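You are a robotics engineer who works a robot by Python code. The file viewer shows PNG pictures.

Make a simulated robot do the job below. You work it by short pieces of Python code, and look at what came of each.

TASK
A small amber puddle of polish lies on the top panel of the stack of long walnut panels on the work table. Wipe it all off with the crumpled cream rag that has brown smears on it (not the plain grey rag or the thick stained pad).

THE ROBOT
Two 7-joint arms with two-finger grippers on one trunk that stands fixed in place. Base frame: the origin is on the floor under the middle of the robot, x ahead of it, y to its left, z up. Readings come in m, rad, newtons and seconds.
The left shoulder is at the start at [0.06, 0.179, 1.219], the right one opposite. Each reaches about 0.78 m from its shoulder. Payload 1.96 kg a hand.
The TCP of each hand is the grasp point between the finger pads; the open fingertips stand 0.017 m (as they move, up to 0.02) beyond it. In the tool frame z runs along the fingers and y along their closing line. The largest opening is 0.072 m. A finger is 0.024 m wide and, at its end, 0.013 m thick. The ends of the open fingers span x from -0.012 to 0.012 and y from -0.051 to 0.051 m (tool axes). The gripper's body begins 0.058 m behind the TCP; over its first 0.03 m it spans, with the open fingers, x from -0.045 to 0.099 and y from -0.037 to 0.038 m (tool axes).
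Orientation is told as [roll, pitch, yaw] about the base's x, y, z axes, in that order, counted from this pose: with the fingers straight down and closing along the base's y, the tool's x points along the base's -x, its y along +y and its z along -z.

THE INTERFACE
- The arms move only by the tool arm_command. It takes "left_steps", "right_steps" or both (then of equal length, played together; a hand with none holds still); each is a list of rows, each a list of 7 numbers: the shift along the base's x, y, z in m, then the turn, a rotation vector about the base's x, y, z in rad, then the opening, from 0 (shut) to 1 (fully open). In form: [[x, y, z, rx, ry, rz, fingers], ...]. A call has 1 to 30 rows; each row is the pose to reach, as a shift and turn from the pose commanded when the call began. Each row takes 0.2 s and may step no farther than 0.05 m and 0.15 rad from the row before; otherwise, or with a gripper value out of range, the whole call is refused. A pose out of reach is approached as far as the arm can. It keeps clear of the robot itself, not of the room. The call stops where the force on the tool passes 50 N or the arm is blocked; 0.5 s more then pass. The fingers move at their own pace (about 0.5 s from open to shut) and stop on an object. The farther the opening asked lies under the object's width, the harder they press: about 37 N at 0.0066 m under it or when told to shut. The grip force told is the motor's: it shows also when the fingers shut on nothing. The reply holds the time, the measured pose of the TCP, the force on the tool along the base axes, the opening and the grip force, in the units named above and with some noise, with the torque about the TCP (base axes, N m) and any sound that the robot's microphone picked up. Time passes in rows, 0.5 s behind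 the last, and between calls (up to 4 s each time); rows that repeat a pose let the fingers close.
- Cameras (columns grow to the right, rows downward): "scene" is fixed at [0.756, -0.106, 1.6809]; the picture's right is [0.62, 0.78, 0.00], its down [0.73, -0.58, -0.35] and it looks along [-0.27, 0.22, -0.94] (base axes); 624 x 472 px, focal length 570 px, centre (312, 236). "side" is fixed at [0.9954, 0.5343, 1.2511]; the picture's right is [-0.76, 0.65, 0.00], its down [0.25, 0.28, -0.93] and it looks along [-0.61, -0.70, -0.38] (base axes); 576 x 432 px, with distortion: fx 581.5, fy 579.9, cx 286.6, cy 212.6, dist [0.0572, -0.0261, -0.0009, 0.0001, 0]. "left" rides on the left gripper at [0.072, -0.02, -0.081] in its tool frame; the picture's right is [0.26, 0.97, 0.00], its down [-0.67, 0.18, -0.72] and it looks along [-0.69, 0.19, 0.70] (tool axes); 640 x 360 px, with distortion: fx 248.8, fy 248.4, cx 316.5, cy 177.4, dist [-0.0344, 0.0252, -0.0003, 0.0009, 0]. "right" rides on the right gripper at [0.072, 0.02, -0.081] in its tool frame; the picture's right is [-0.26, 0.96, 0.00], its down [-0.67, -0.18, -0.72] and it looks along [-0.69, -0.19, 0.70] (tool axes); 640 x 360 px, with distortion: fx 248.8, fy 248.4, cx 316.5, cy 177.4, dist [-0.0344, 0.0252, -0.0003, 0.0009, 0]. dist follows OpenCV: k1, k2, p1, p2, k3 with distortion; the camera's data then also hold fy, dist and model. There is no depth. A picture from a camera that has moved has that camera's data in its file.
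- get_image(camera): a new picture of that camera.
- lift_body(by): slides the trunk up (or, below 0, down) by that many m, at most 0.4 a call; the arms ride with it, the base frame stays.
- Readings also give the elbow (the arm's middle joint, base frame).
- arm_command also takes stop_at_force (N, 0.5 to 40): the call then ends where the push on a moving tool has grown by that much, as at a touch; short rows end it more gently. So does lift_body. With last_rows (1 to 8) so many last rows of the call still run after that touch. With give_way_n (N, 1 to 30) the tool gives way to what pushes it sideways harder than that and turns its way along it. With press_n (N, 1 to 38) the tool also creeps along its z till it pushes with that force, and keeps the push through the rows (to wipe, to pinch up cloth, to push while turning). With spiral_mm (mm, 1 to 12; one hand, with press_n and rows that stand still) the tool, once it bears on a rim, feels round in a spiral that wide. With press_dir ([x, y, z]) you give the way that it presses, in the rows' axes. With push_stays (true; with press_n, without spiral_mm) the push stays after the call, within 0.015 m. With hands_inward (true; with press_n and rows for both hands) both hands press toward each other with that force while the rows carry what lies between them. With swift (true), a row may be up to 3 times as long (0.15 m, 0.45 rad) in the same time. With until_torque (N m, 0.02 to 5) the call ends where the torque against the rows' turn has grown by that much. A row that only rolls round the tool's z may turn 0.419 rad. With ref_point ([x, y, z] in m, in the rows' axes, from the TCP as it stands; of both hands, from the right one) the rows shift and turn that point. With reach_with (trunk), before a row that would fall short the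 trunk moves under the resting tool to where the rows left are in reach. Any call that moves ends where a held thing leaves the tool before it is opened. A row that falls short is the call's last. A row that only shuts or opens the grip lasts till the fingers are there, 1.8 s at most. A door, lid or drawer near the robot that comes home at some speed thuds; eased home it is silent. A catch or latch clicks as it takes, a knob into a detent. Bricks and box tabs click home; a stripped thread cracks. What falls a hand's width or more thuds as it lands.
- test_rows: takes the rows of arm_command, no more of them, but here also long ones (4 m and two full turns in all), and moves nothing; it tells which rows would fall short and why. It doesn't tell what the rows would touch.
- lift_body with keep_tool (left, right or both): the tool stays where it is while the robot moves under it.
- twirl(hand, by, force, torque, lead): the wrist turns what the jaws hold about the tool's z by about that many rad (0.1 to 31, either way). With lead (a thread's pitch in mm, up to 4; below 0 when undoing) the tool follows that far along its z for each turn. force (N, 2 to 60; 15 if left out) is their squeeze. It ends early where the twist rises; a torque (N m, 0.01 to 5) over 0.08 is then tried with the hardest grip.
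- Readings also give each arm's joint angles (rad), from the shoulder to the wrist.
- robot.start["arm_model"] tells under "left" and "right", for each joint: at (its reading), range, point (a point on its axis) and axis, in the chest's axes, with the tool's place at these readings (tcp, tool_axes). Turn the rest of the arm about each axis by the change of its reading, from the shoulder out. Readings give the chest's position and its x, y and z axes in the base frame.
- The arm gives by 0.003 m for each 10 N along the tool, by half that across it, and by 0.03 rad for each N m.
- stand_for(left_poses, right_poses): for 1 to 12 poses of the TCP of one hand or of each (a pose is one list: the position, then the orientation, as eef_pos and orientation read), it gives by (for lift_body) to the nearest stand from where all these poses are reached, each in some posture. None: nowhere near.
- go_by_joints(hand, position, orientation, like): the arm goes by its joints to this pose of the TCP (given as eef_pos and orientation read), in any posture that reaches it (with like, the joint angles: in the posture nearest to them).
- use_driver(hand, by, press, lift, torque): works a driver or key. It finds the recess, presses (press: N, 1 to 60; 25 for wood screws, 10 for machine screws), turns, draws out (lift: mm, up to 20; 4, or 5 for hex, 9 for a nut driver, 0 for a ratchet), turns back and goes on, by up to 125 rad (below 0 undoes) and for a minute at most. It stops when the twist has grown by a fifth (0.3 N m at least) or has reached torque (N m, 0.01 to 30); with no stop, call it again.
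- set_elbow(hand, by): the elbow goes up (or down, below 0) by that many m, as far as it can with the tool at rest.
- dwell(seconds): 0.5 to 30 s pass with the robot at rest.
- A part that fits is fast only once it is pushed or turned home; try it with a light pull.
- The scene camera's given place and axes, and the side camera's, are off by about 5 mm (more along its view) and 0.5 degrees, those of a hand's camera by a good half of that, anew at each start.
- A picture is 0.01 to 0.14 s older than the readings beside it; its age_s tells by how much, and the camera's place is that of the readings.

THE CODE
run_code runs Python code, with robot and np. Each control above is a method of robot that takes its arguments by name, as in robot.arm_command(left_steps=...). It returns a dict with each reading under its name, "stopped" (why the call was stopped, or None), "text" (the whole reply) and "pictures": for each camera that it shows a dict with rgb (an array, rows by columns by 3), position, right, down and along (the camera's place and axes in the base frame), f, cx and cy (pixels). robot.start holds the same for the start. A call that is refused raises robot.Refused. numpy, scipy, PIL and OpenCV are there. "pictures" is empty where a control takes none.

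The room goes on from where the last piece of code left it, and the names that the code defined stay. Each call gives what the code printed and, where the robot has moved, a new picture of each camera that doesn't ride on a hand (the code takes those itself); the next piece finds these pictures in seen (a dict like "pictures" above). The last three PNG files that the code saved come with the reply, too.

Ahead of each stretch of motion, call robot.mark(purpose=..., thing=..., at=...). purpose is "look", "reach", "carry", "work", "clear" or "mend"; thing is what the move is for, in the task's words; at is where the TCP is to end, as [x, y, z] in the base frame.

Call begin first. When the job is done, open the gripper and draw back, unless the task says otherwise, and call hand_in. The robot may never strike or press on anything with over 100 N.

Request:
begin()

```text
The code runs in /workdir/runs/start0.
t: 0.0
left_eef_pos: [0.4244, 0.1875, 1.1333]
left_orientation: [0.0, 0.001, 0.0]
left_wrist_force: [0.1, 0.5, 0.0]
left_torque: [0.01, 0.01, -0.05]
left_width: 0.0719
left_grasp_force: 0.0
left_joint angles: [0.009, 0.199, -0.017, 1.993, 0.003, 0.949, -0.03]
left_elbow: [0.1464, 0.1791, 1.4784]
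right_eef_pos: [0.4509, -0.1635, 1.0501]
right_orientation: [-0.001, 0.001, 0.001]
right_wrist_force: [-0.3, 0.4, -0.4]
right_torque: [-0.01, -0.03, -0.01]
right_width: 0.0719
right_grasp_force: 0.1
right_joint angles: [0.042, 0.459, 0.093, 1.936, -0.061, 0.749, 0.087]
right_elbow: [0.2113, -0.1854, 1.4475]
trunk travel left (down, up): [-0.764, 0.226]
chest position: [0.0028, -0.0003, 1.2185]
chest axes: [[1.0, -0.0002, -0.0018], [0.0002, 1.0, 0.0], [0.0018, 0.0, 1.0]]
at 0 s; pictures: scene, side
```

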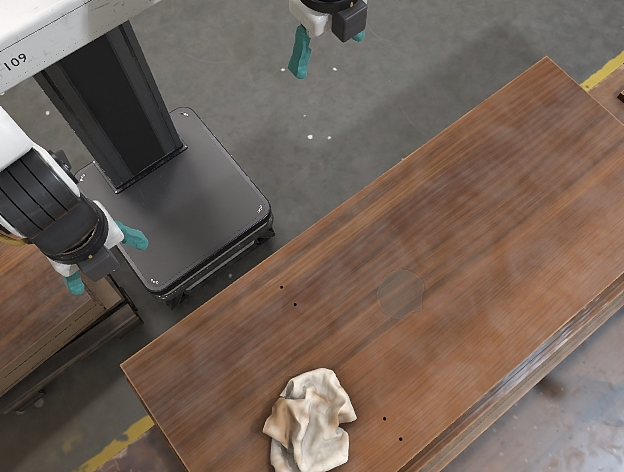

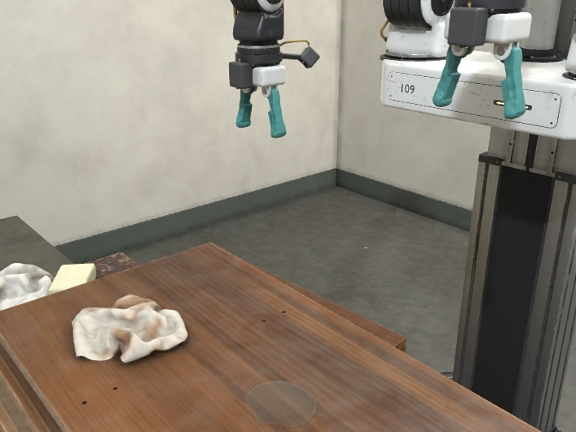

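```python
from PIL import Image
import cv2
print(robot.start.keys())
P={}
for c in ['scene','side','left','right']:
    r=robot.get_image(camera=c)
    P[c]=r['pictures'][c]
    print(c,{k:v for k,v in P[c].items() if k!='rgb'})
def up(p,box,s,name):
    im=Image.fromarray(p['rgb']).crop(box); im=im.resize((im.width*s,im.height*s),Image.BICUBIC); im.save(name)
up(P['scene'],(0,0,624,472),2,'a.png')
up(P['side'],(0,0,576,432),2,'b.png')
Image.fromarray(np.vstack([P['left']['rgb'],P['right']['rgb']])).resize((1280,1440),Image.BICUBIC).save('c.png')
print(robot.start['arm_model'])
```

```text
dict_keys(['stopped', 'text', 't', 'left_eef_pos', 'left_orientation', 'left_wrist_force', 'left_torque', 'left_width', 'left_grasp_force', 'left_joint angles', 'left_elbow', 'right_eef_pos', 'right_orientation', 'right_wrist_force', 'right_torque', 'right_width', 'right_grasp_force', 'right_joint angles', 'right_elbow', 'trunk travel left (down, up)', 'chest position', 'chest axes', 'pictures', 'arm_model'])
scene {'position': array([ 0.756 , -0.106 ,  1.6809]), 'right': array([0.6242, 0.7813, 0.    ]), 'down': array([ 0.7315, -0.5843, -0.3515]), 'along': array([-0.2746,  0.2194, -0.9362]), 'f': 570.3, 'cx': 312.0, 'cy': 236.0, 'age_s': 0.091}
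side {'position': array([0.9954, 0.5343, 1.2511]), 'right': array([-0.7572,  0.6532,  0.    ]), 'down': array([ 0.2456,  0.2848, -0.9266]), 'along': array([-0.6052, -0.7016, -0.3761]), 'f': 581.5, 'cx': 286.6, 'cy': 212.6, 'fy': 579.9, 'dist': array([ 0.0572, -0.0261, -0.0009,  0.0001,  0.    ]), 'model': 'radial', 'age_s': 0.105}
left {'position': array([0.3515, 0.1682, 1.213 ]), 'right': array([-0.2629,  0.9648,  0.0015]), 'down': array([0.6759, 0.183 , 0.7138]), 'along': array([ 0.6885,  0.1887, -0.7003]), 'f': 248.8, 'cx': 316.5, 'cy': 177.4, 'fy': 248.4, 'dist': array([-0.0344,  0.0252, -0.0003,  0.0009,  0.    ]), 'model': 'radial', 'age_s': 0.045}
right {'position': array([ 0.3779, -0.1431,  1.1312]), 'right': array([ 2.620e-01,  9.651e-01, -2.000e-04]), 'down': array([ 0.6748, -0.183 ,  0.7149]), 'along': array([ 0.6899, -0.1873, -0.6993]), 'f': 248.8, 'cx': 316.5, 'cy': 177.4, 'fy': 248.4, 'dist': array([-0.0344,  0.0252, -0.0003,  0.0009,  0.    ]), 'model': 'radial', 'age_s': 0.027}
{'left': {'at': [0.00838, 0.19844, -0.01833, 1.99317, 0.00436, 0.94911, -0.02897], 'range': [[-2.25147, 2.25147], [-0.31416, 2.70526], [-2.56563, 2.56563], [0.03491, 2.56563], [-2.86234, 2.86234], [-2.00713, 0.95993], [-3.00197, 3.00197]], 'point': [[0.058, 0.1785, -0.0995], [0.0578, 0.1785, 0.0005], [0.0736, 0.1787, 0.0799], [0.1445, 0.1799, 0.2585], [0.2461, 0.1827, 0.2285], [0.4194, 0.1877, 0.105], [0.4195, 0.1877, 0.035]], 'axis': [[-0.0018, 0.0, 1.0], [-0.0085, 1.0, 0.0], [-0.1954, -0.0016, -0.9807], [-0.0264, 0.9996, 0.0036], [-0.8141, -0.0236, 0.5803], [-0.0289, 0.9996, 0.0], [-0.0026, -0.0001, 1.0]], 'slides': [False, False, False, False, False, False, False], 'tcp': [0.4198, 0.1877, -0.083], 'tool_axes': [[-1.0, 0.0001, -0.0026], [0.0001, 1.0, 0.0001], [0.0026, 0.0001, -1.0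]]}, 'right': {'at': [0.04171, 0.45989, 0.09338, 1.9347, -0.06091, 0.74892, 0.08657], 'range': [[-2.25147, 2.25147], [-0.31416, 2.70526], [-2.56563, 2.56563], [0.03491, 2.56563], [-2.86234, 2.86234], [-2.00713, 0.95993], [-3.00197, 3.00197]], 'point': [[0.058, -0.1786, -0.0995], [0.0578, -0.1786, 0.0005], [0.0936, -0.1801, 0.0731], [0.2081, -0.1817, 0.2274], [0.3015, -0.1757, 0.1777], [0.4463, -0.1632, 0.0222], [0.4465, -0.1632, -0.0478]], 'axis': [[0.0018, 0.0, -1.0], [0.0418, 0.9991, 0.0001], [0.4418, -0.0186, 0.8969], [-0.0419, 0.9983, 0.0413], [0.6802, 0.0588, -0.7307], [-0.0864, 0.9963, -0.0002], [0.0026, 0.0, -1.0]], 'slides': [False, False, False, False, False, False, False], 'tcp': [0.4468, -0.1632, -0.1658], 'tool_axes': [[-1.0, 0.0001, -0.0026], [0.0001, 1.0, 0.0], [0.0026, 0.0, -1.0]]}}
at 0 s; pictures: a.png, b.png, c.png
```

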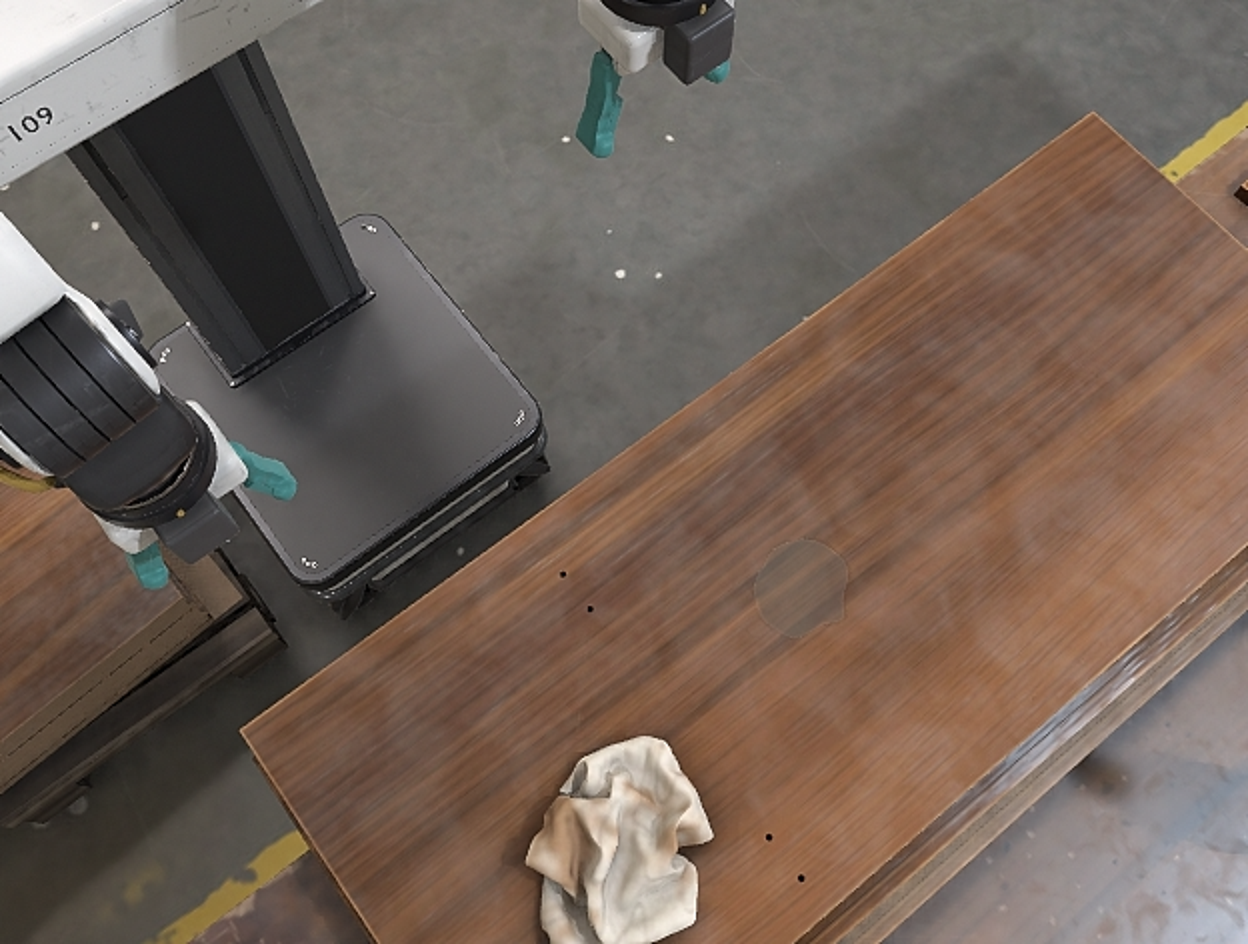

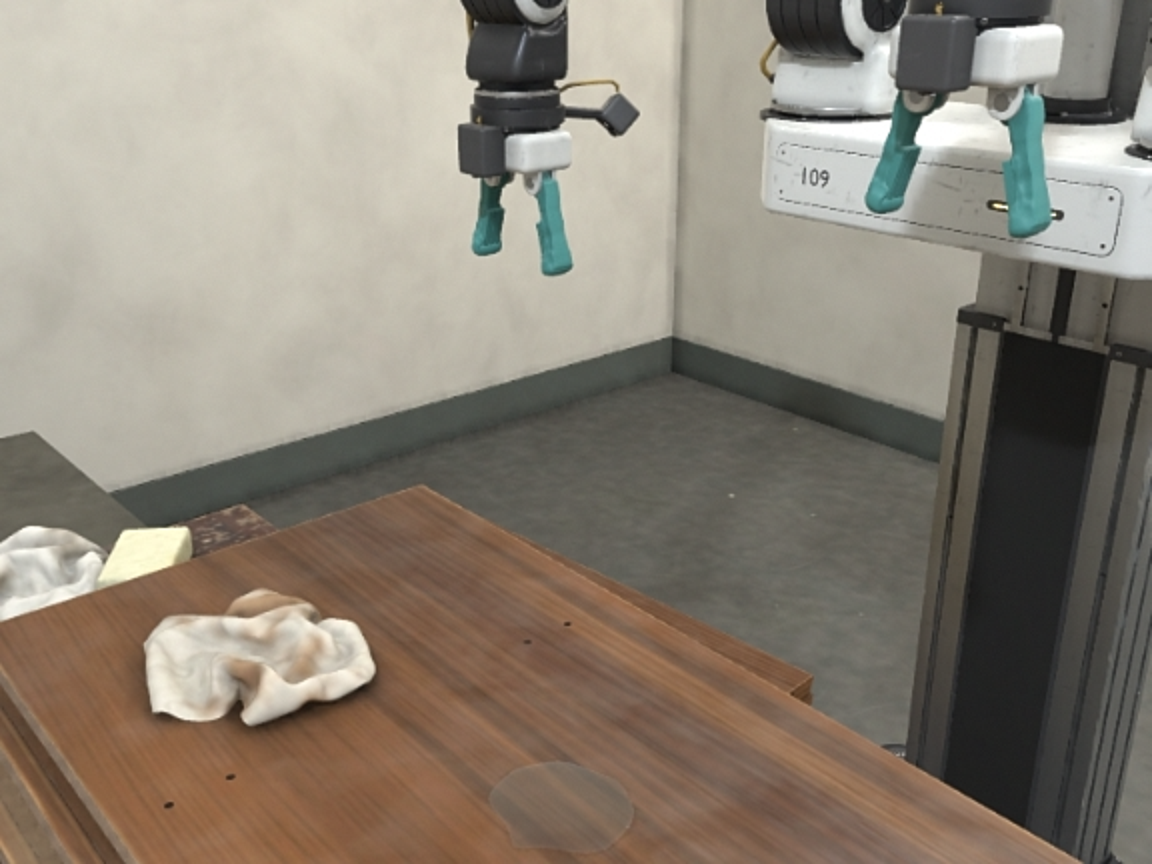

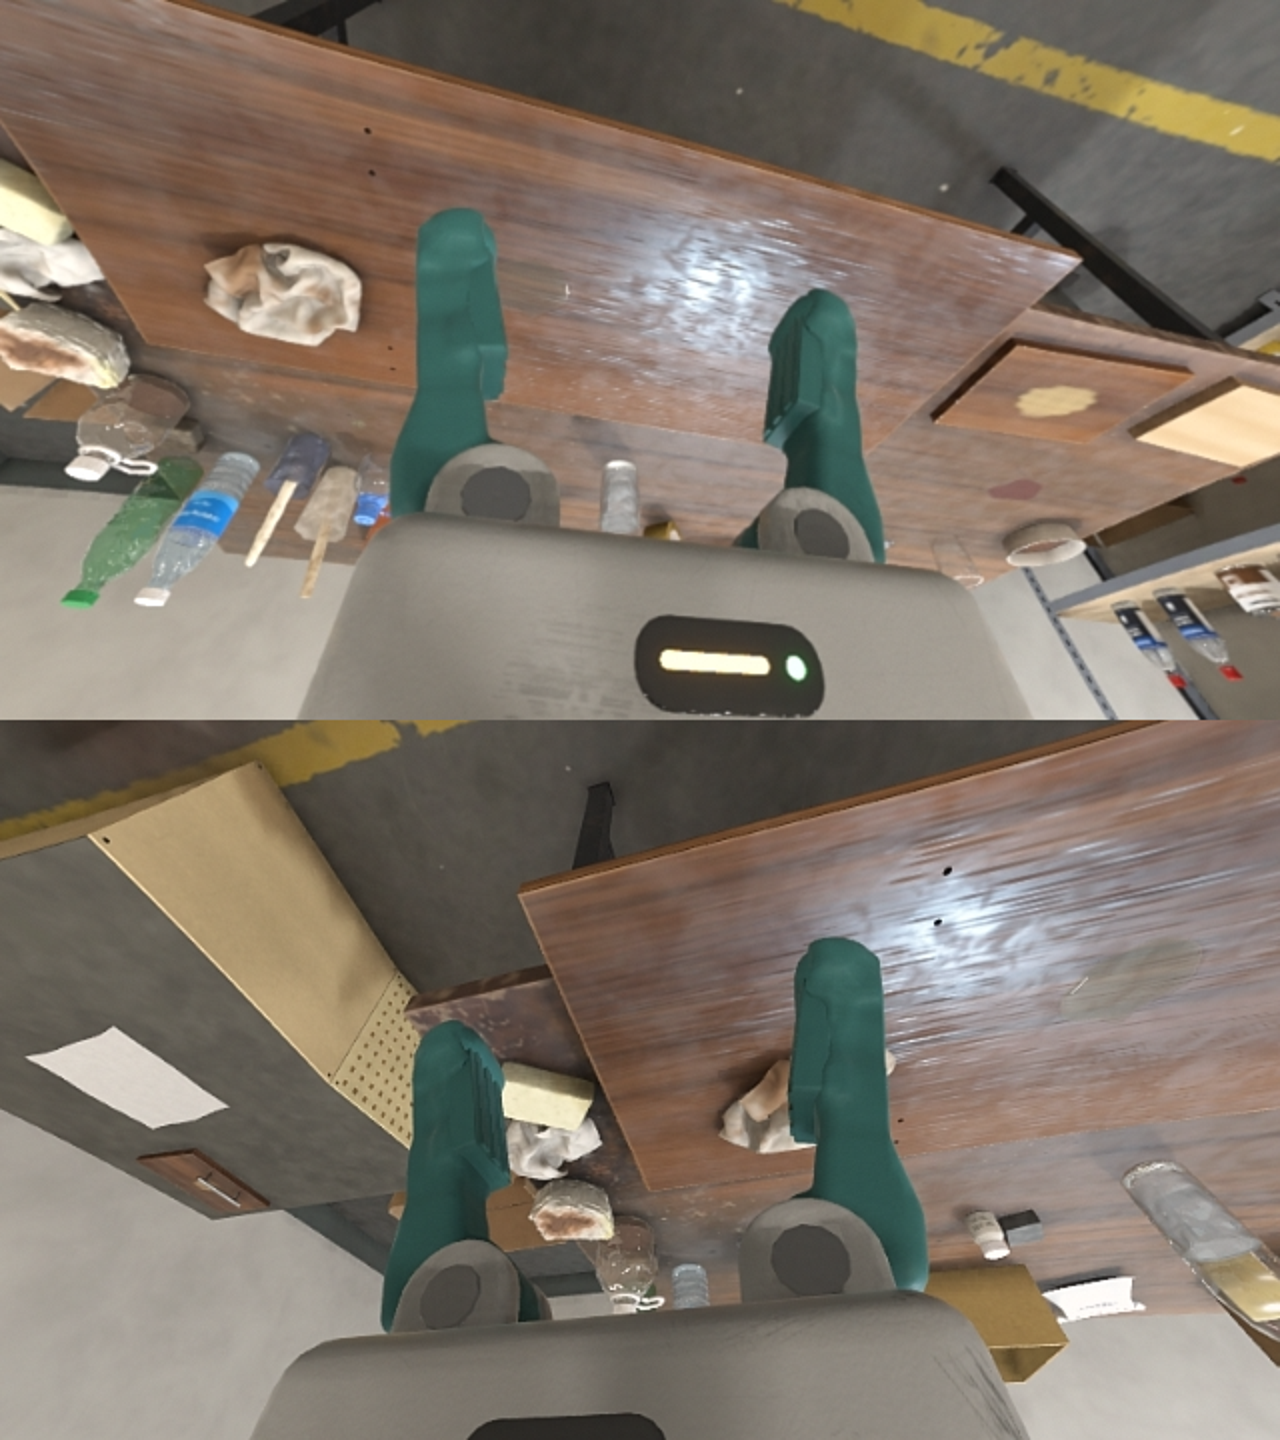

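```python
def ray(p,u,v):
    fx=p['f']; fy=p.get('fy',fx)
    K=np.array([[fx,0,p['cx']],[0,fy,p['cy']],[0,0,1.]])
    d=np.array(p.get('dist',np.zeros(5)),float)
    x,y=cv2.undistortPoints(np.array([[[u,v]]],float),K,d)[0,0]
    w=np.array(p['right'])*x+np.array(p['down'])*y+np.array(p['along'])
    return np.array(p['position']),w/np.linalg.norm(w)
def proj(p,X):
    X=np.atleast_2d(X)-np.array(p['position'])
    R=np.array([p['right'],p['down'],p['along']])
    fx=p['f']; fy=p.get('fy',fx)
    K=np.array([[fx,0,p['cx']],[0,fy,p['cy']],[0,0,1.]])
    d=np.array(p.get('dist',np.zeros(5)),float)
    return cv2.projectPoints((X@R.T).astype(float),np.zeros(3),np.zeros(3),K,d)[0][:,0]
def tri(obs):
    A=np.zeros((3,3));b=np.zeros(3);rs=[]
    for p,u,v in obs:
        o,w=ray(p,u,v);M=np.eye(3)-np.outer(w,w);A+=M;b+=M@o;rs.append((o,M))
    X=np.linalg.solve(A,b)
    return X,[round(float(np.linalg.norm(M@(X-o))),4) for o,M in rs]
def onz(p,u,v,z):
    o,w=ray(p,u,v);return o+w*(z-o[2])/w[2]
np.set_printoptions(precision=4,suppress=True)
pts={'h1':dict(scene=(563,574),side=(567,624),left=(367,131),right=(947,871-720)),
'h2':dict(scene=(590,609),side=(527,642),left=(372,173),right=(938,922-720)),
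'h3':dict(scene=(769,837),side=(230,777),left=(390,348),right=(900,1121-720)),
'h4':dict(scene=(801,878),side=(168,805),left=(393,369),right=(896,1141-720)),
'c1':dict(scene=(241,731),side=(423,485),right=(520,893-720)),
'c2':dict(scene=(1094,112),left=(1081,261)),
'c3':dict(left=(147,343),right=(648,1190-720)),}
for k,d in pts.items():
    print(k,*tri([(P[c],u/2-.25,v/2-.25) for c,(u,v) in d.items()]))
    if 'side' in d: print('   ss',*tri([(P[c],u/2-.25,v/2-.25) for c,(u,v) in d.items() if c in('scene','side')]))
    if 'left' in d and 'right' in d: print('   lr',*tri([(P[c],u/2-.25,v/2-.25) for c,(u,v) in d.items() if c in('left','right')]))
up(P['scene'],(240,340,380,472),7,'a.png')
up(P['side'],(55,270,205,380),7,'b.png')
up(P['left'],(85,100,205,190),8,'c.png')
```

```text
h1 [0.5477 0.0085 0.8273] [0.0073, 0.0035, 0.0025, 0.0052]
   ss [0.5416 0.0043 0.8196] [0.0023, 0.0023]
   lr [0.5511 0.0101 0.8264] [0.0027, 0.0027]
h2 [0.5826 0.0083 0.8274] [0.0076, 0.0035, 0.0031, 0.0056]
   ss [0.5766 0.0037 0.8194] [0.0022, 0.0022]
   lr [0.5863 0.0103 0.8263] [0.0031, 0.0031]
h3 [0.7925 0.0062 0.8278] [0.0074, 0.0039, 0.0047, 0.008]
   ss [0.7892 0.0016 0.8188] [0.0019, 0.0019]
   lr [0.7987 0.0079 0.8265] [0.0055, 0.0055]
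h4 [0.8273 0.0062 0.8273] [0.0076, 0.0033, 0.0051, 0.0071]
   ss [0.8245 0.0011 0.8187] [0.0019, 0.0019]
   lr [0.8349 0.0083 0.8251] [0.0049, 0.0049]
c1 [ 0.4932 -0.2513  0.825 ] [0.0059, 0.0044, 0.0054]
   ss [ 0.4867 -0.2561  0.8172] [0.0017, 0.0017]
c2 [0.4992 0.6431 0.8282] [0.0007, 0.0007]
c3 [ 0.8684 -0.2585  0.8193] [0.0044, 0.0044]
   lr [ 0.8684 -0.2585  0.8193] [0.0044, 0.0044]
at 0 s; pictures: a.png, b.png, c.png
```

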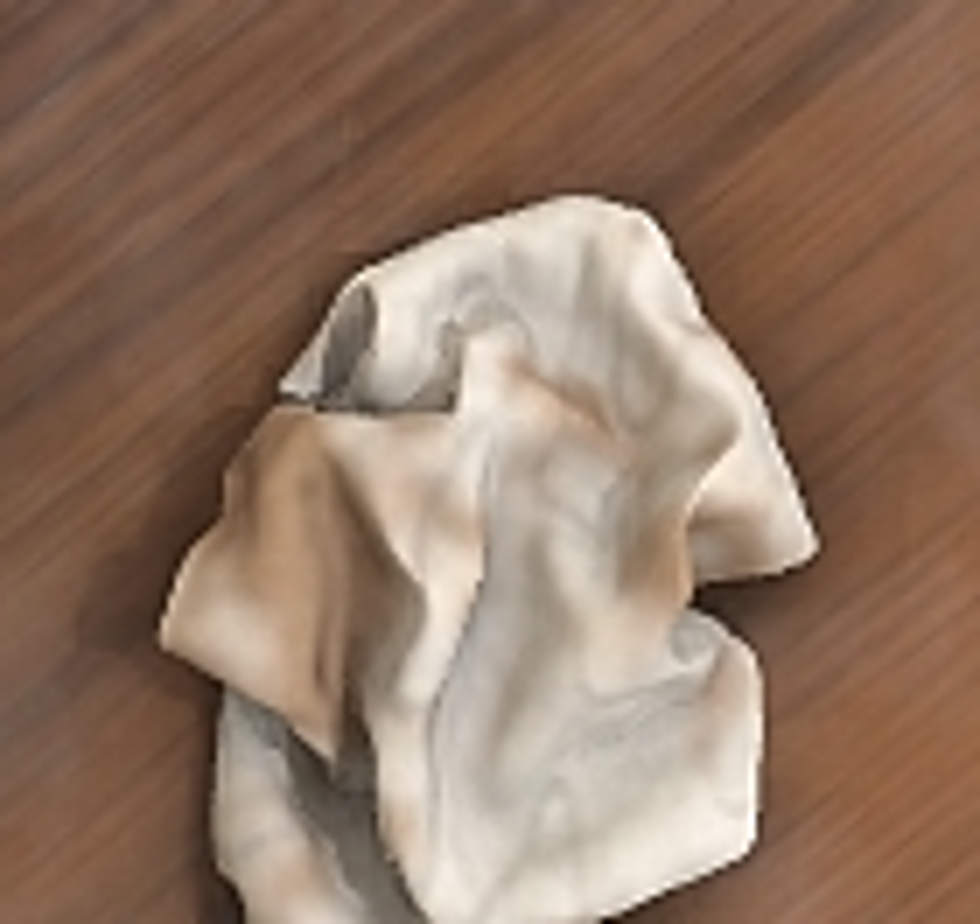

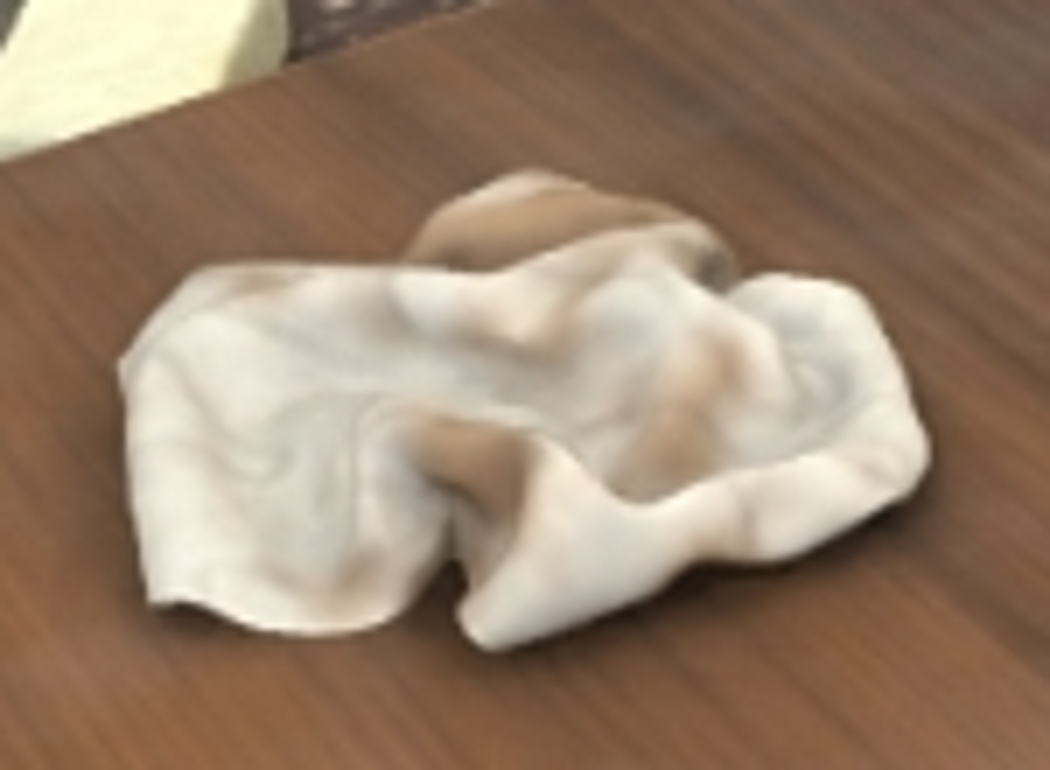

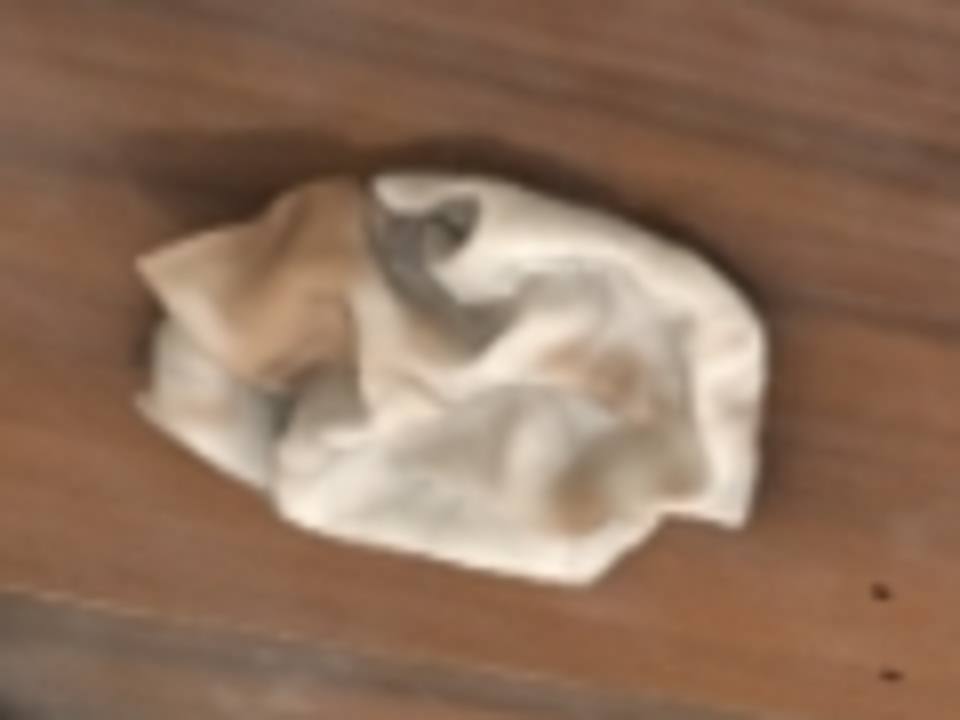

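```python
from scipy.optimize import least_squares
from scipy.spatial.transform import Rotation as Rot
cams=['scene','side','left','right']
def adj(p,d):
    q=dict(p);R=Rot.from_rotvec(d[3:]).as_matrix()
    q['position']=np.array(p['position'])+d[:3]
    for k in('right','down','along'):q[k]=R@np.array(p[k])
    return q
names=list(pts)
X0=np.array([tri([(P[c],u/2-.25,v/2-.25) for c,(u,v) in pts[k].items()])[0] for k in names])
def res(x):
    D=x[:24].reshape(4,6);z=x[24];XY=x[25:].reshape(-1,2);r=[]
    for i,c in enumerate(cams):
        s=1 if i<2 else .6
        r+=list(D[i,:3]/(.005*s))+list(D[i,3:]/(.006*s))
        q=adj(P[c],D[i])
        for j,k in enumerate(names):
            if c in pts[k]:
                r+=list((proj(q,[*XY[j],z])[0]-(np.array(pts[k][c])/2-.25))/.6)
    return np.array(r)
s=least_squares(res,np.r_[np.zeros(24),.825,X0[:,:2].ravel()])
D=dict(zip(cams,s.x[:24].reshape(4,6)));Z=s.x[24];print(D,Z,s.cost,np.sqrt(np.linalg.inv(s.jac.T@s.jac)[24,24]));print(s.x[25:].reshape(-1,2))
Q={c:adj(P[c],D[c]) for c in cams}
def top(p,z,x0=.48,x1=.88,y0=-.27,y1=.33,s=2000,grid=True):
    # image: up=+x, left=+y
    xs=np.arange(x1,x0,-1/s);ys=np.arange(y1,y0,-1/s)
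    G=np.stack(np.meshgrid(xs,ys,indexing='ij'),-1).reshape(-1,2)
    uv=proj(p,np.c_[G,np.full(len(G),z)]).reshape(len(xs),len(ys),2).astype(np.float32)
    im=cv2.remap(p['rgb'],uv[...,0],uv[...,1],cv2.INTER_CUBIC).copy()
    if grid:
      for x in np.arange(np.ceil(x0/.05)*.05,x1,.05):
        for y in np.arange(np.ceil(y0/.05)*.05,y1,.05):
            cv2.drawMarker(im,(int((y1-y)*s),int((x1-x)*s)),(0,255,255),cv2.MARKER_CROSS,7)
        cv2.putText(im,'%.2f'%x,(2,int((x1-x)*s)),0,.45,(255,255,0))
      for y in np.arange(np.ceil(y0/.05)*.05,y1,.05): cv2.putText(im,'%.2f'%y,(int((y1-y)*s)-15,12),0,.45,(255,255,0))
    return im
Image.fromarray(top(Q['scene'],Z)).save('a.png')
Image.fromarray(top(Q['side'],Z)).save('b.png')
def sc(u,v):return (Q['scene'],240+u/7-.5,340+v/7-.5)
def sd(u,v):return (Q['side'],55+u/7-.5,270+v/7-.5)
def lf(u,v):return (Q['left'],85+u/8-.5,100+v/8-.5)
for n,o in dict(tipA=[sc(818,548),sd(485,648),lf(742,525)],tipB=[sc(162,640),sd(530,170),lf(138,262)],cornerC=[sc(755,848),sd(152,600),lf(590,582)],
  ridge=[sc(690,515),sd(525,432)],peak=[sc(490,345),sd(750,330),lf(565,320)],fold=[sc(320,415),sd(700,228),lf(350,185)],mid=[sc(455,590),sd(510,300),lf(420,405)]).items(): print(n,*tri(o))
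```

```text
{'scene': array([ 0.0025,  0.004 , -0.0012,  0.0003, -0.0046,  0.0022]), 'side': array([-0.0006,  0.0002,  0.002 , -0.0039,  0.0006,  0.0015]), 'left': array([-0.0005, -0.0018,  0.004 ,  0.0002, -0.0015, -0.0055]), 'right': array([-0.0002,  0.0003, -0.0043, -0.0023,  0.0033,  0.0028])} 0.8282059259721813 8.034488031887621 0.003038067309546929
[[ 0.5485  0.0073]
 [ 0.5833  0.0072]
 [ 0.7934  0.0054]
 [ 0.8282  0.0052]
 [ 0.4954 -0.2492]
 [ 0.504   0.6455]
 [ 0.8536 -0.2539]]
tipA [ 0.7678 -0.0256  0.8341] [0.0004, 0.0011, 0.0008]
tipB [ 0.7003 -0.1394  0.8502] [0.0004, 0.0004, 0.0001]
cornerC [ 0.8037 -0.0716  0.834 ] [0.0005, 0.0015, 0.0017]
ridge [ 0.7475 -0.044   0.858 ] [0.0003, 0.0003]
peak [ 0.6969 -0.0538  0.8497] [0.0003, 0.0037, 0.0037]
fold [ 0.6819 -0.0948  0.8438] [0.0068, 0.0076, 0.0083]
mid [ 0.7284 -0.0885  0.8535] [0.001, 0.0021, 0.0023]
at 0 s; pictures: a.png, b.png
```

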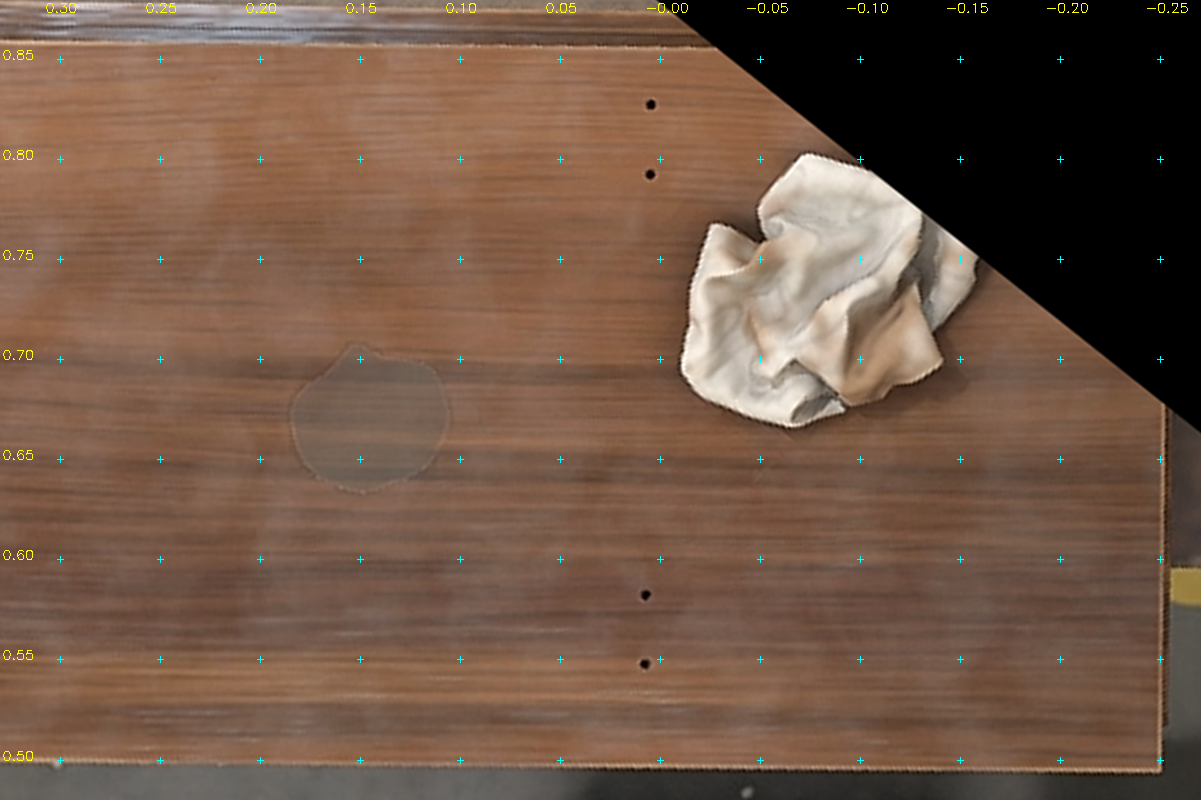

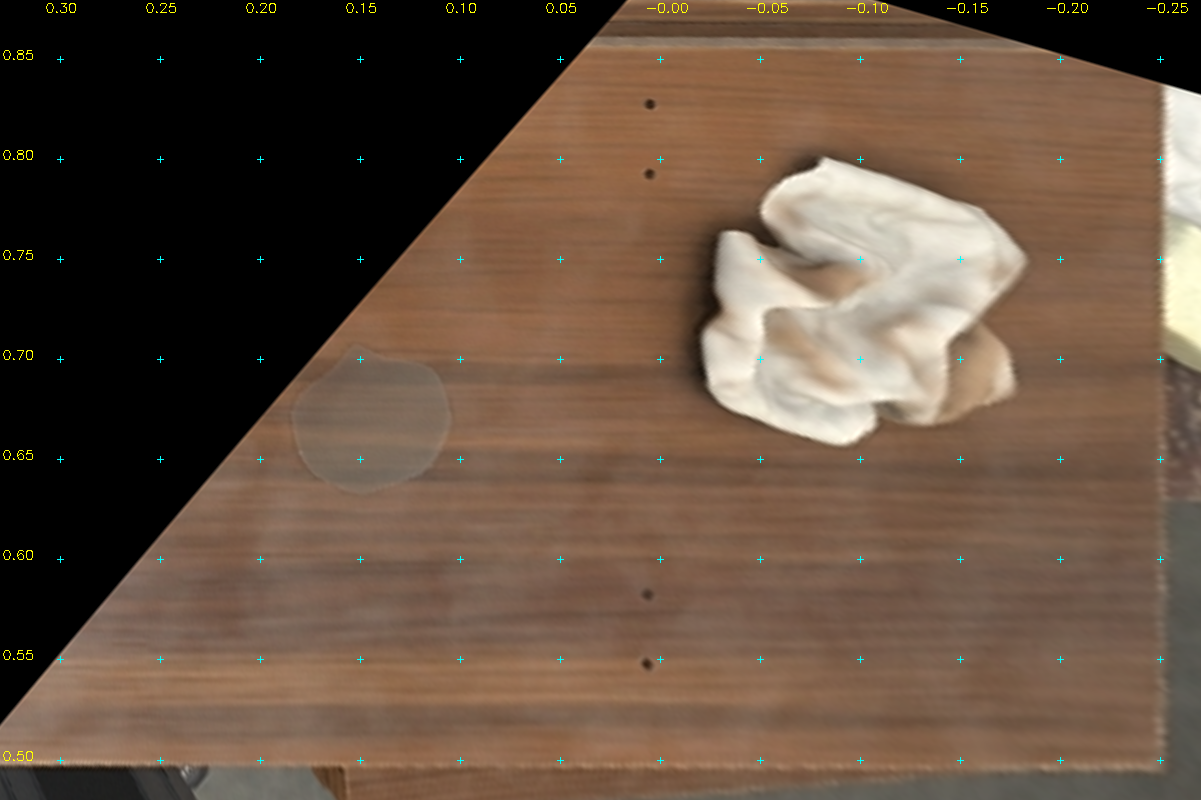

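```python
for g in [(0.715,-0.07),(0.725,-0.078)]:
  for t in [32,35,38,41,44,47]:
    pose=[g[0],g[1],0.845,0,-np.radians(t),-0.36]
    r=robot.stand_for(left_poses=[pose]); print('L',g,t,r['text'])
for t in [20,25,30]:
    r=robot.stand_for(left_poses=[[0.705,0.09,0.848,0,-np.radians(t),-0.1],[0.705,0.2,0.848,0,-np.radians(t),-0.1]]); print('Lp',t,r['text'])
for t in [40,45,50,55]:
    r=robot.stand_for(right_poses=[[0.70,0.18,0.848,0,-np.radians(t),0.5]]); print('Rp',t,r['text'])
up(P['side'],(215,20,335,145),8,'a.png')
```

```text
L (0.715, -0.07) 32 by: None
L (0.715, -0.07) 35 by: None
L (0.715, -0.07) 38 by: None
L (0.715, -0.07) 41 by: None
L (0.715, -0.07) 44 by: None
L (0.715, -0.07) 47 by: None
L (0.725, -0.078) 32 by: None
L (0.725, -0.078) 35 by: None
L (0.725, -0.078) 38 by: None
L (0.725, -0.078) 41 by: None
L (0.725, -0.078) 44 by: None
L (0.725, -0.078) 47 by: None
Lp 20 by: None
Lp 25 by: None
Lp 30 by: -0.2
Rp 40 by: None
Rp 45 by: None
Rp 50 by: None
Rp 55 by: None
at 0 s; pictures: scene, side, a.png
```

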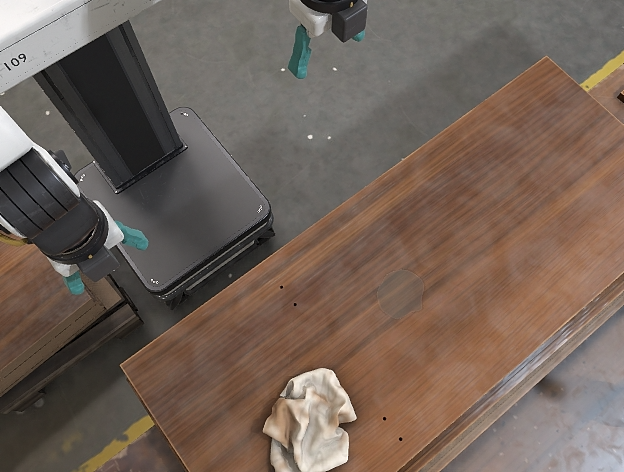

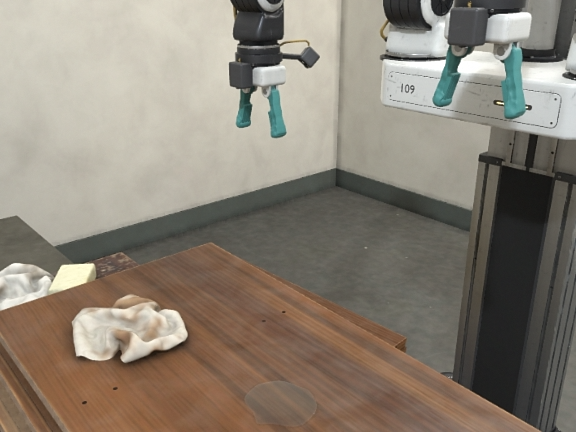

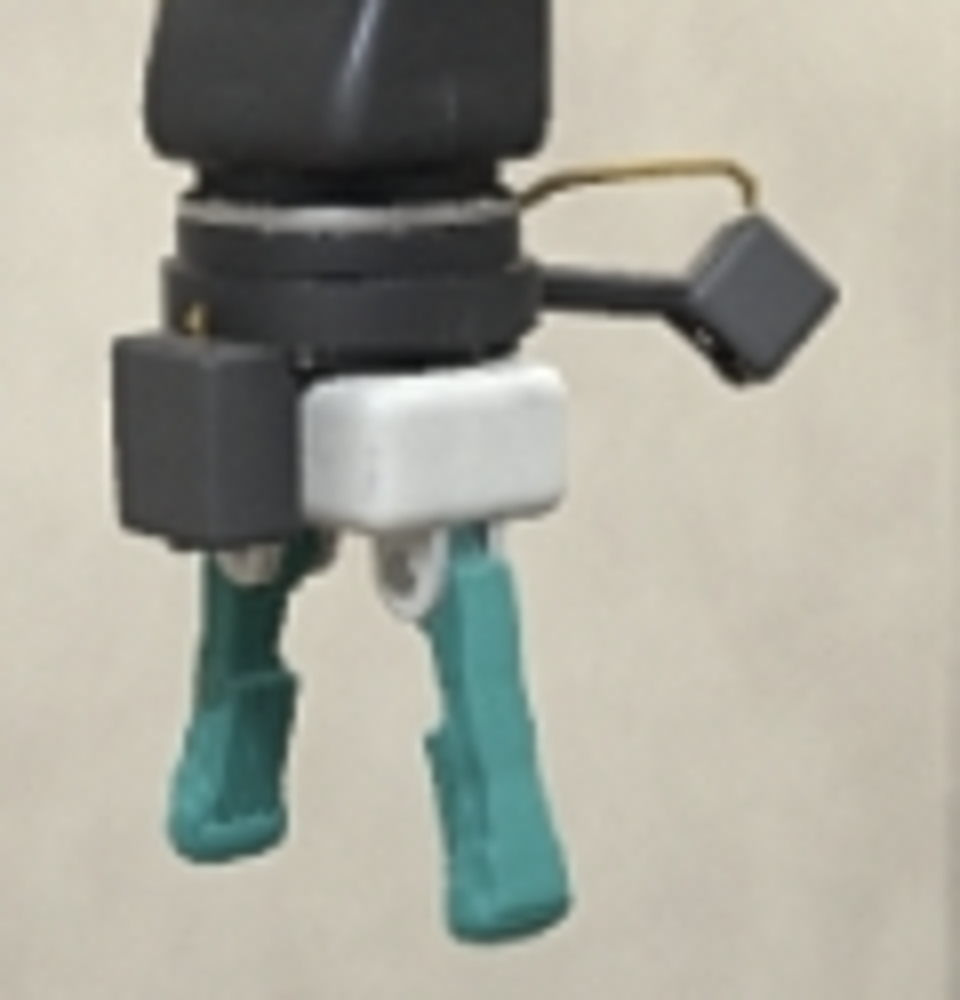

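```python
S=robot.start
def Rm(o): return Rot.from_euler('xyz',o)
def test(hand,pos,ori):
    d=np.array(pos)-np.array(S[hand+'_eef_pos']); rv=(Rm(ori)*Rm(S[hand+'_orientation']).inv()).as_rotvec()
    return robot.test_rows(**{hand+'_steps':[[*map(float,d),*map(float,rv),1]]})['text']
def fk(hand,q):
    m=S['arm_model'][hand];R=np.eye(3);t=np.zeros(3);pp=[]
    for i in range(7):
        p=np.array(m['point'][i]);a=np.array(m['axis'][i]);pp.append(R@p+t)
        Ri=Rot.from_rotvec(a/np.linalg.norm(a)*(q[i]-m['at'][i])).as_matrix()
        t=R@(p-Ri@p)+t;R=R@Ri
    return R@np.array(m['tcp'])+t,R,np.array(pp)
for e in [0.035,0.1,0.2,0.3,0.4,0.5,0.6,0.7,0.8,0.9]:
    _,_,pp=fk('left',[0,1,0,e,0,0,0]);print(e,np.linalg.norm(pp[5]-pp[1]))
for t in [32,36,40,44,48]:
    print('L',t,test('left',[0.715,-0.07,0.845+0.2],[0,-np.radians(t),-0.36]))
for t in [28,32,36,40]:
    print('R',t,test('right',[0.725,-0.08,0.845+0.2],[0,-np.radians(t),0.15]))
```

```text
0.035 0.5841401695320622
0.1 0.5857513785135277
0.2 0.5870282263730762
0.3 0.5868456049624247
0.4 0.5852039780320814
0.5 0.5821075147550745
0.6 0.5775640811317667
0.7 0.571585223880697
0.8 0.5641861470564979
0.9 0.5553856817724386
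L 32 left hand would fall short: row 1 (row 1: the arm is stretched; short by 0.017 m and 0.017 rad; no clear posture reaches the last pose from here; it does with the tool turned by [-0.192, -0.489, 0.0] rad about the base axes; with reach_with the robot looks for a place from which the rows are in reach)
L 36 every row is in reach
L 40 every row is in reach
L 44 every row is in reach
L 48 every row is in reach
R 28 every row is in reach
R 32 every row is in reach
R 36 every row is in reach
R 40 every row is in reach
at 0 s; pictures: scene, side
```

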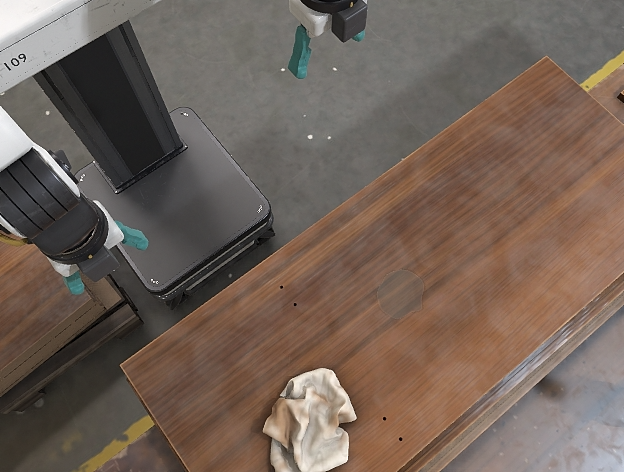

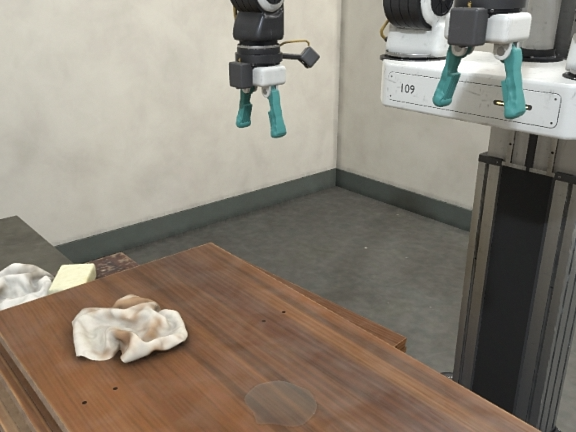

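```python
def show(r):
    print(r['stopped'],'t',r['t'],'pos',r['left_eef_pos'],'ori',r['left_orientation'],'F',r['left_wrist_force'],'T',r['left_torque'],'w',r['left_width'],r['left_grasp_force'],'q',r['left_joint angles'],'chest',r['chest position'])
def ease(n):
    t=np.arange(1,n+1)/n; return 0.5*t+0.5*(3*t*t-2*t**3)
G=np.array([0.715,-0.072,0.847]); OG=[0,-np.radians(41),-0.365]
robot.mark(purpose='reach',thing='crumpled cream rag with brown smears',at=G.tolist())
r=robot.lift_body(by=-0.2);show(r);print(r['right_eef_pos'],r['right_wrist_force'])
p0=np.array(r['left_eef_pos']);p1=np.array([G[0]-0.004,G[1]+0.0015,0.895])
rv=(Rm(OG)*Rm(r['left_orientation']).inv()).as_rotvec()
rows=[[*map(float,(p1-p0)*np.array([s,s,s**3])),*map(float,rv*s),1] for s in ease(12)]
tt=robot.test_rows(left_steps=rows)['text'];print(tt)
if 'every row' in tt and p0[2]>0.91:
    r=robot.arm_command(left_steps=rows);show(r)
    L=robot.get_image(camera='left')['pictures']['left'];up(L,(0,0,640,360),2,'a.png')
```

```text
None t 3.0 pos [0.4251, 0.1866, 0.9355] ori [0.0, 0.001, 0.0] F [0.3, 0.2, -0.2] T [0.0, 0.01, 0.0] w 0.0719 0.1 q [0.005, 0.199, -0.021, 1.99, 0.005, 0.955, -0.028] chest [0.0016, -0.0004, 1.0186]
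[0.4512, -0.1631, 0.8523] [-0.3, -0.4, -0.1]
every row is in reach
None t 6.9 pos [0.7084, -0.0685, 0.8944] ori [0.001, -0.716, -0.364] F [0.5, -0.7, -0.7] T [0.01, -0.01, -0.06] w 0.0719 0.1 q [-0.335, 1.14, 0.079, 0.74, -0.113, 0.548, 0.052] chest [0.0029, 0.0008, 1.0188]
at 7 s; pictures: scene, side, a.png
```

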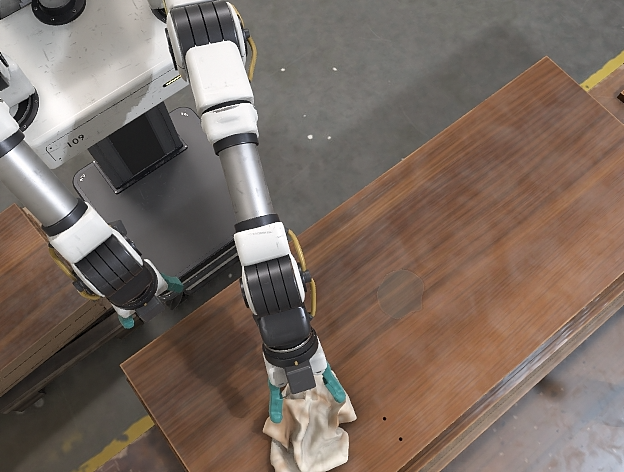

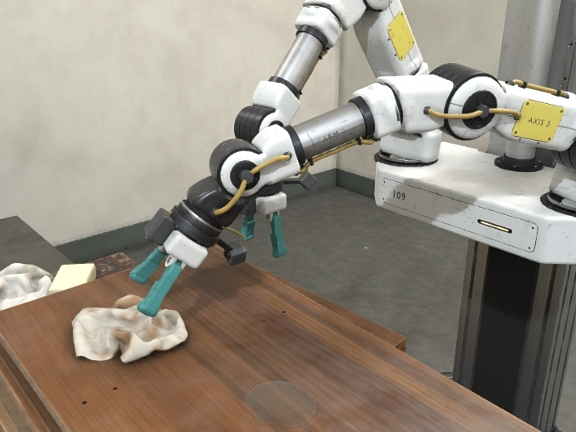

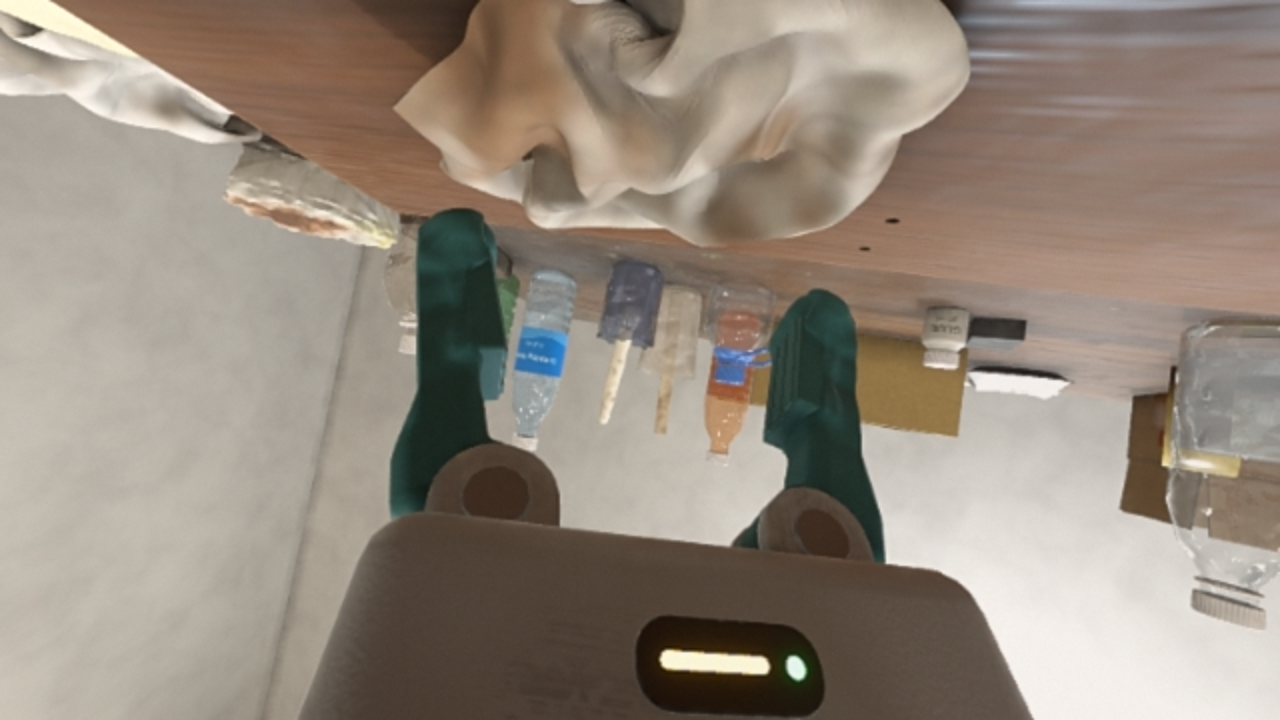

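```python
robot.mark(purpose='reach',thing='crumpled cream rag with brown smears',at=[0.717,-0.074,0.847])
rows=[[0.004,-0.003,-0.012,0,0,0,1],[0.007,-0.005,-0.024,0,0,0,1],[0.008,-0.0055,-0.034,0,0,0,1]]+[[0.008,-0.0055,-z,0,0,0,1] for z in (0.038,0.041,0.044,0.047,0.050,0.053,0.056)]
tt=robot.test_rows(left_steps=rows)['text'];print(tt)
r=robot.arm_command(left_steps=rows,stop_at_force=4);show(r);print(r['text'])
L=robot.get_image(camera='left')['pictures']['left'];Image.fromarray(L['rgb'][::-1,::-1]).resize((1280,720),Image.BICUBIC).save('a.png')
up(robot.get_image(camera='side')['pictures']['side'],(55,220,275,385),5,'b.png')
up(robot.get_image(camera='scene')['pictures']['scene'],(240,340,380,472),6,'c.png')
```

```text
every row is in reach
stopped in row 9 (left hand): the force on the tool changed by as much as was asked; the commanded pose now lies on the row's line, as far along as the tool got t 10.1 pos [0.7174, -0.0738, 0.848] ori [0.003, -0.714, -0.365] F [0.0, 0.0, 0.8] T [0.02, 0.04, -0.01] w 0.0719 0.0 q [-0.347, 1.314, 0.075, 0.569, -0.115, 0.543, 0.052] chest [0.0029, 0.0007, 1.0188]
t: 10.1
left_eef_pos: [0.7174, -0.0738, 0.848]
left_orientation: [0.003, -0.714, -0.365]
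left_wrist_force: [0.0, 0.0, 0.8]
left_torque: [0.02, 0.04, -0.01]
left_width: 0.0719
left_grasp_force: 0.0
left_joint angles: [-0.347, 1.314, 0.075, 0.569, -0.115, 0.543, 0.052]
left_elbow: [0.3115, 0.0853, 1.0523]
right_eef_pos: [0.4497, -0.1637, 0.8502]
right_orientation: [-0.001, 0.001, 0.001]
right_wrist_force: [-0.2, -0.7, 0.2]
right_torque: [0.0, -0.05, 0.05]
right_width: 0.0719
right_grasp_force: 0.1
right_joint angles: [0.038, 0.456, 0.091, 1.936, -0.059, 0.752, 0.086]
right_elbow: [0.21, -0.1807, 1.245]
left joints allow a turn about the tool's z of: [3.316, -3.142]
trunk travel left (down, up): [-0.564, 0.426]
chest position: [0.0029, 0.0007, 1.0188]
chest axes: [[1.0, 0.0, -0.0024], [0.0, 1.0, 0.0006], [0.0024, -0.0006, 1.0]]
stopped in row 9 (left hand): the force on the tool changed by as much as was asked; the commanded pose now lies on the row's line, as far along as the tool got
at 10 s; pictures: scene, side, a.png, b.png, c.png
```

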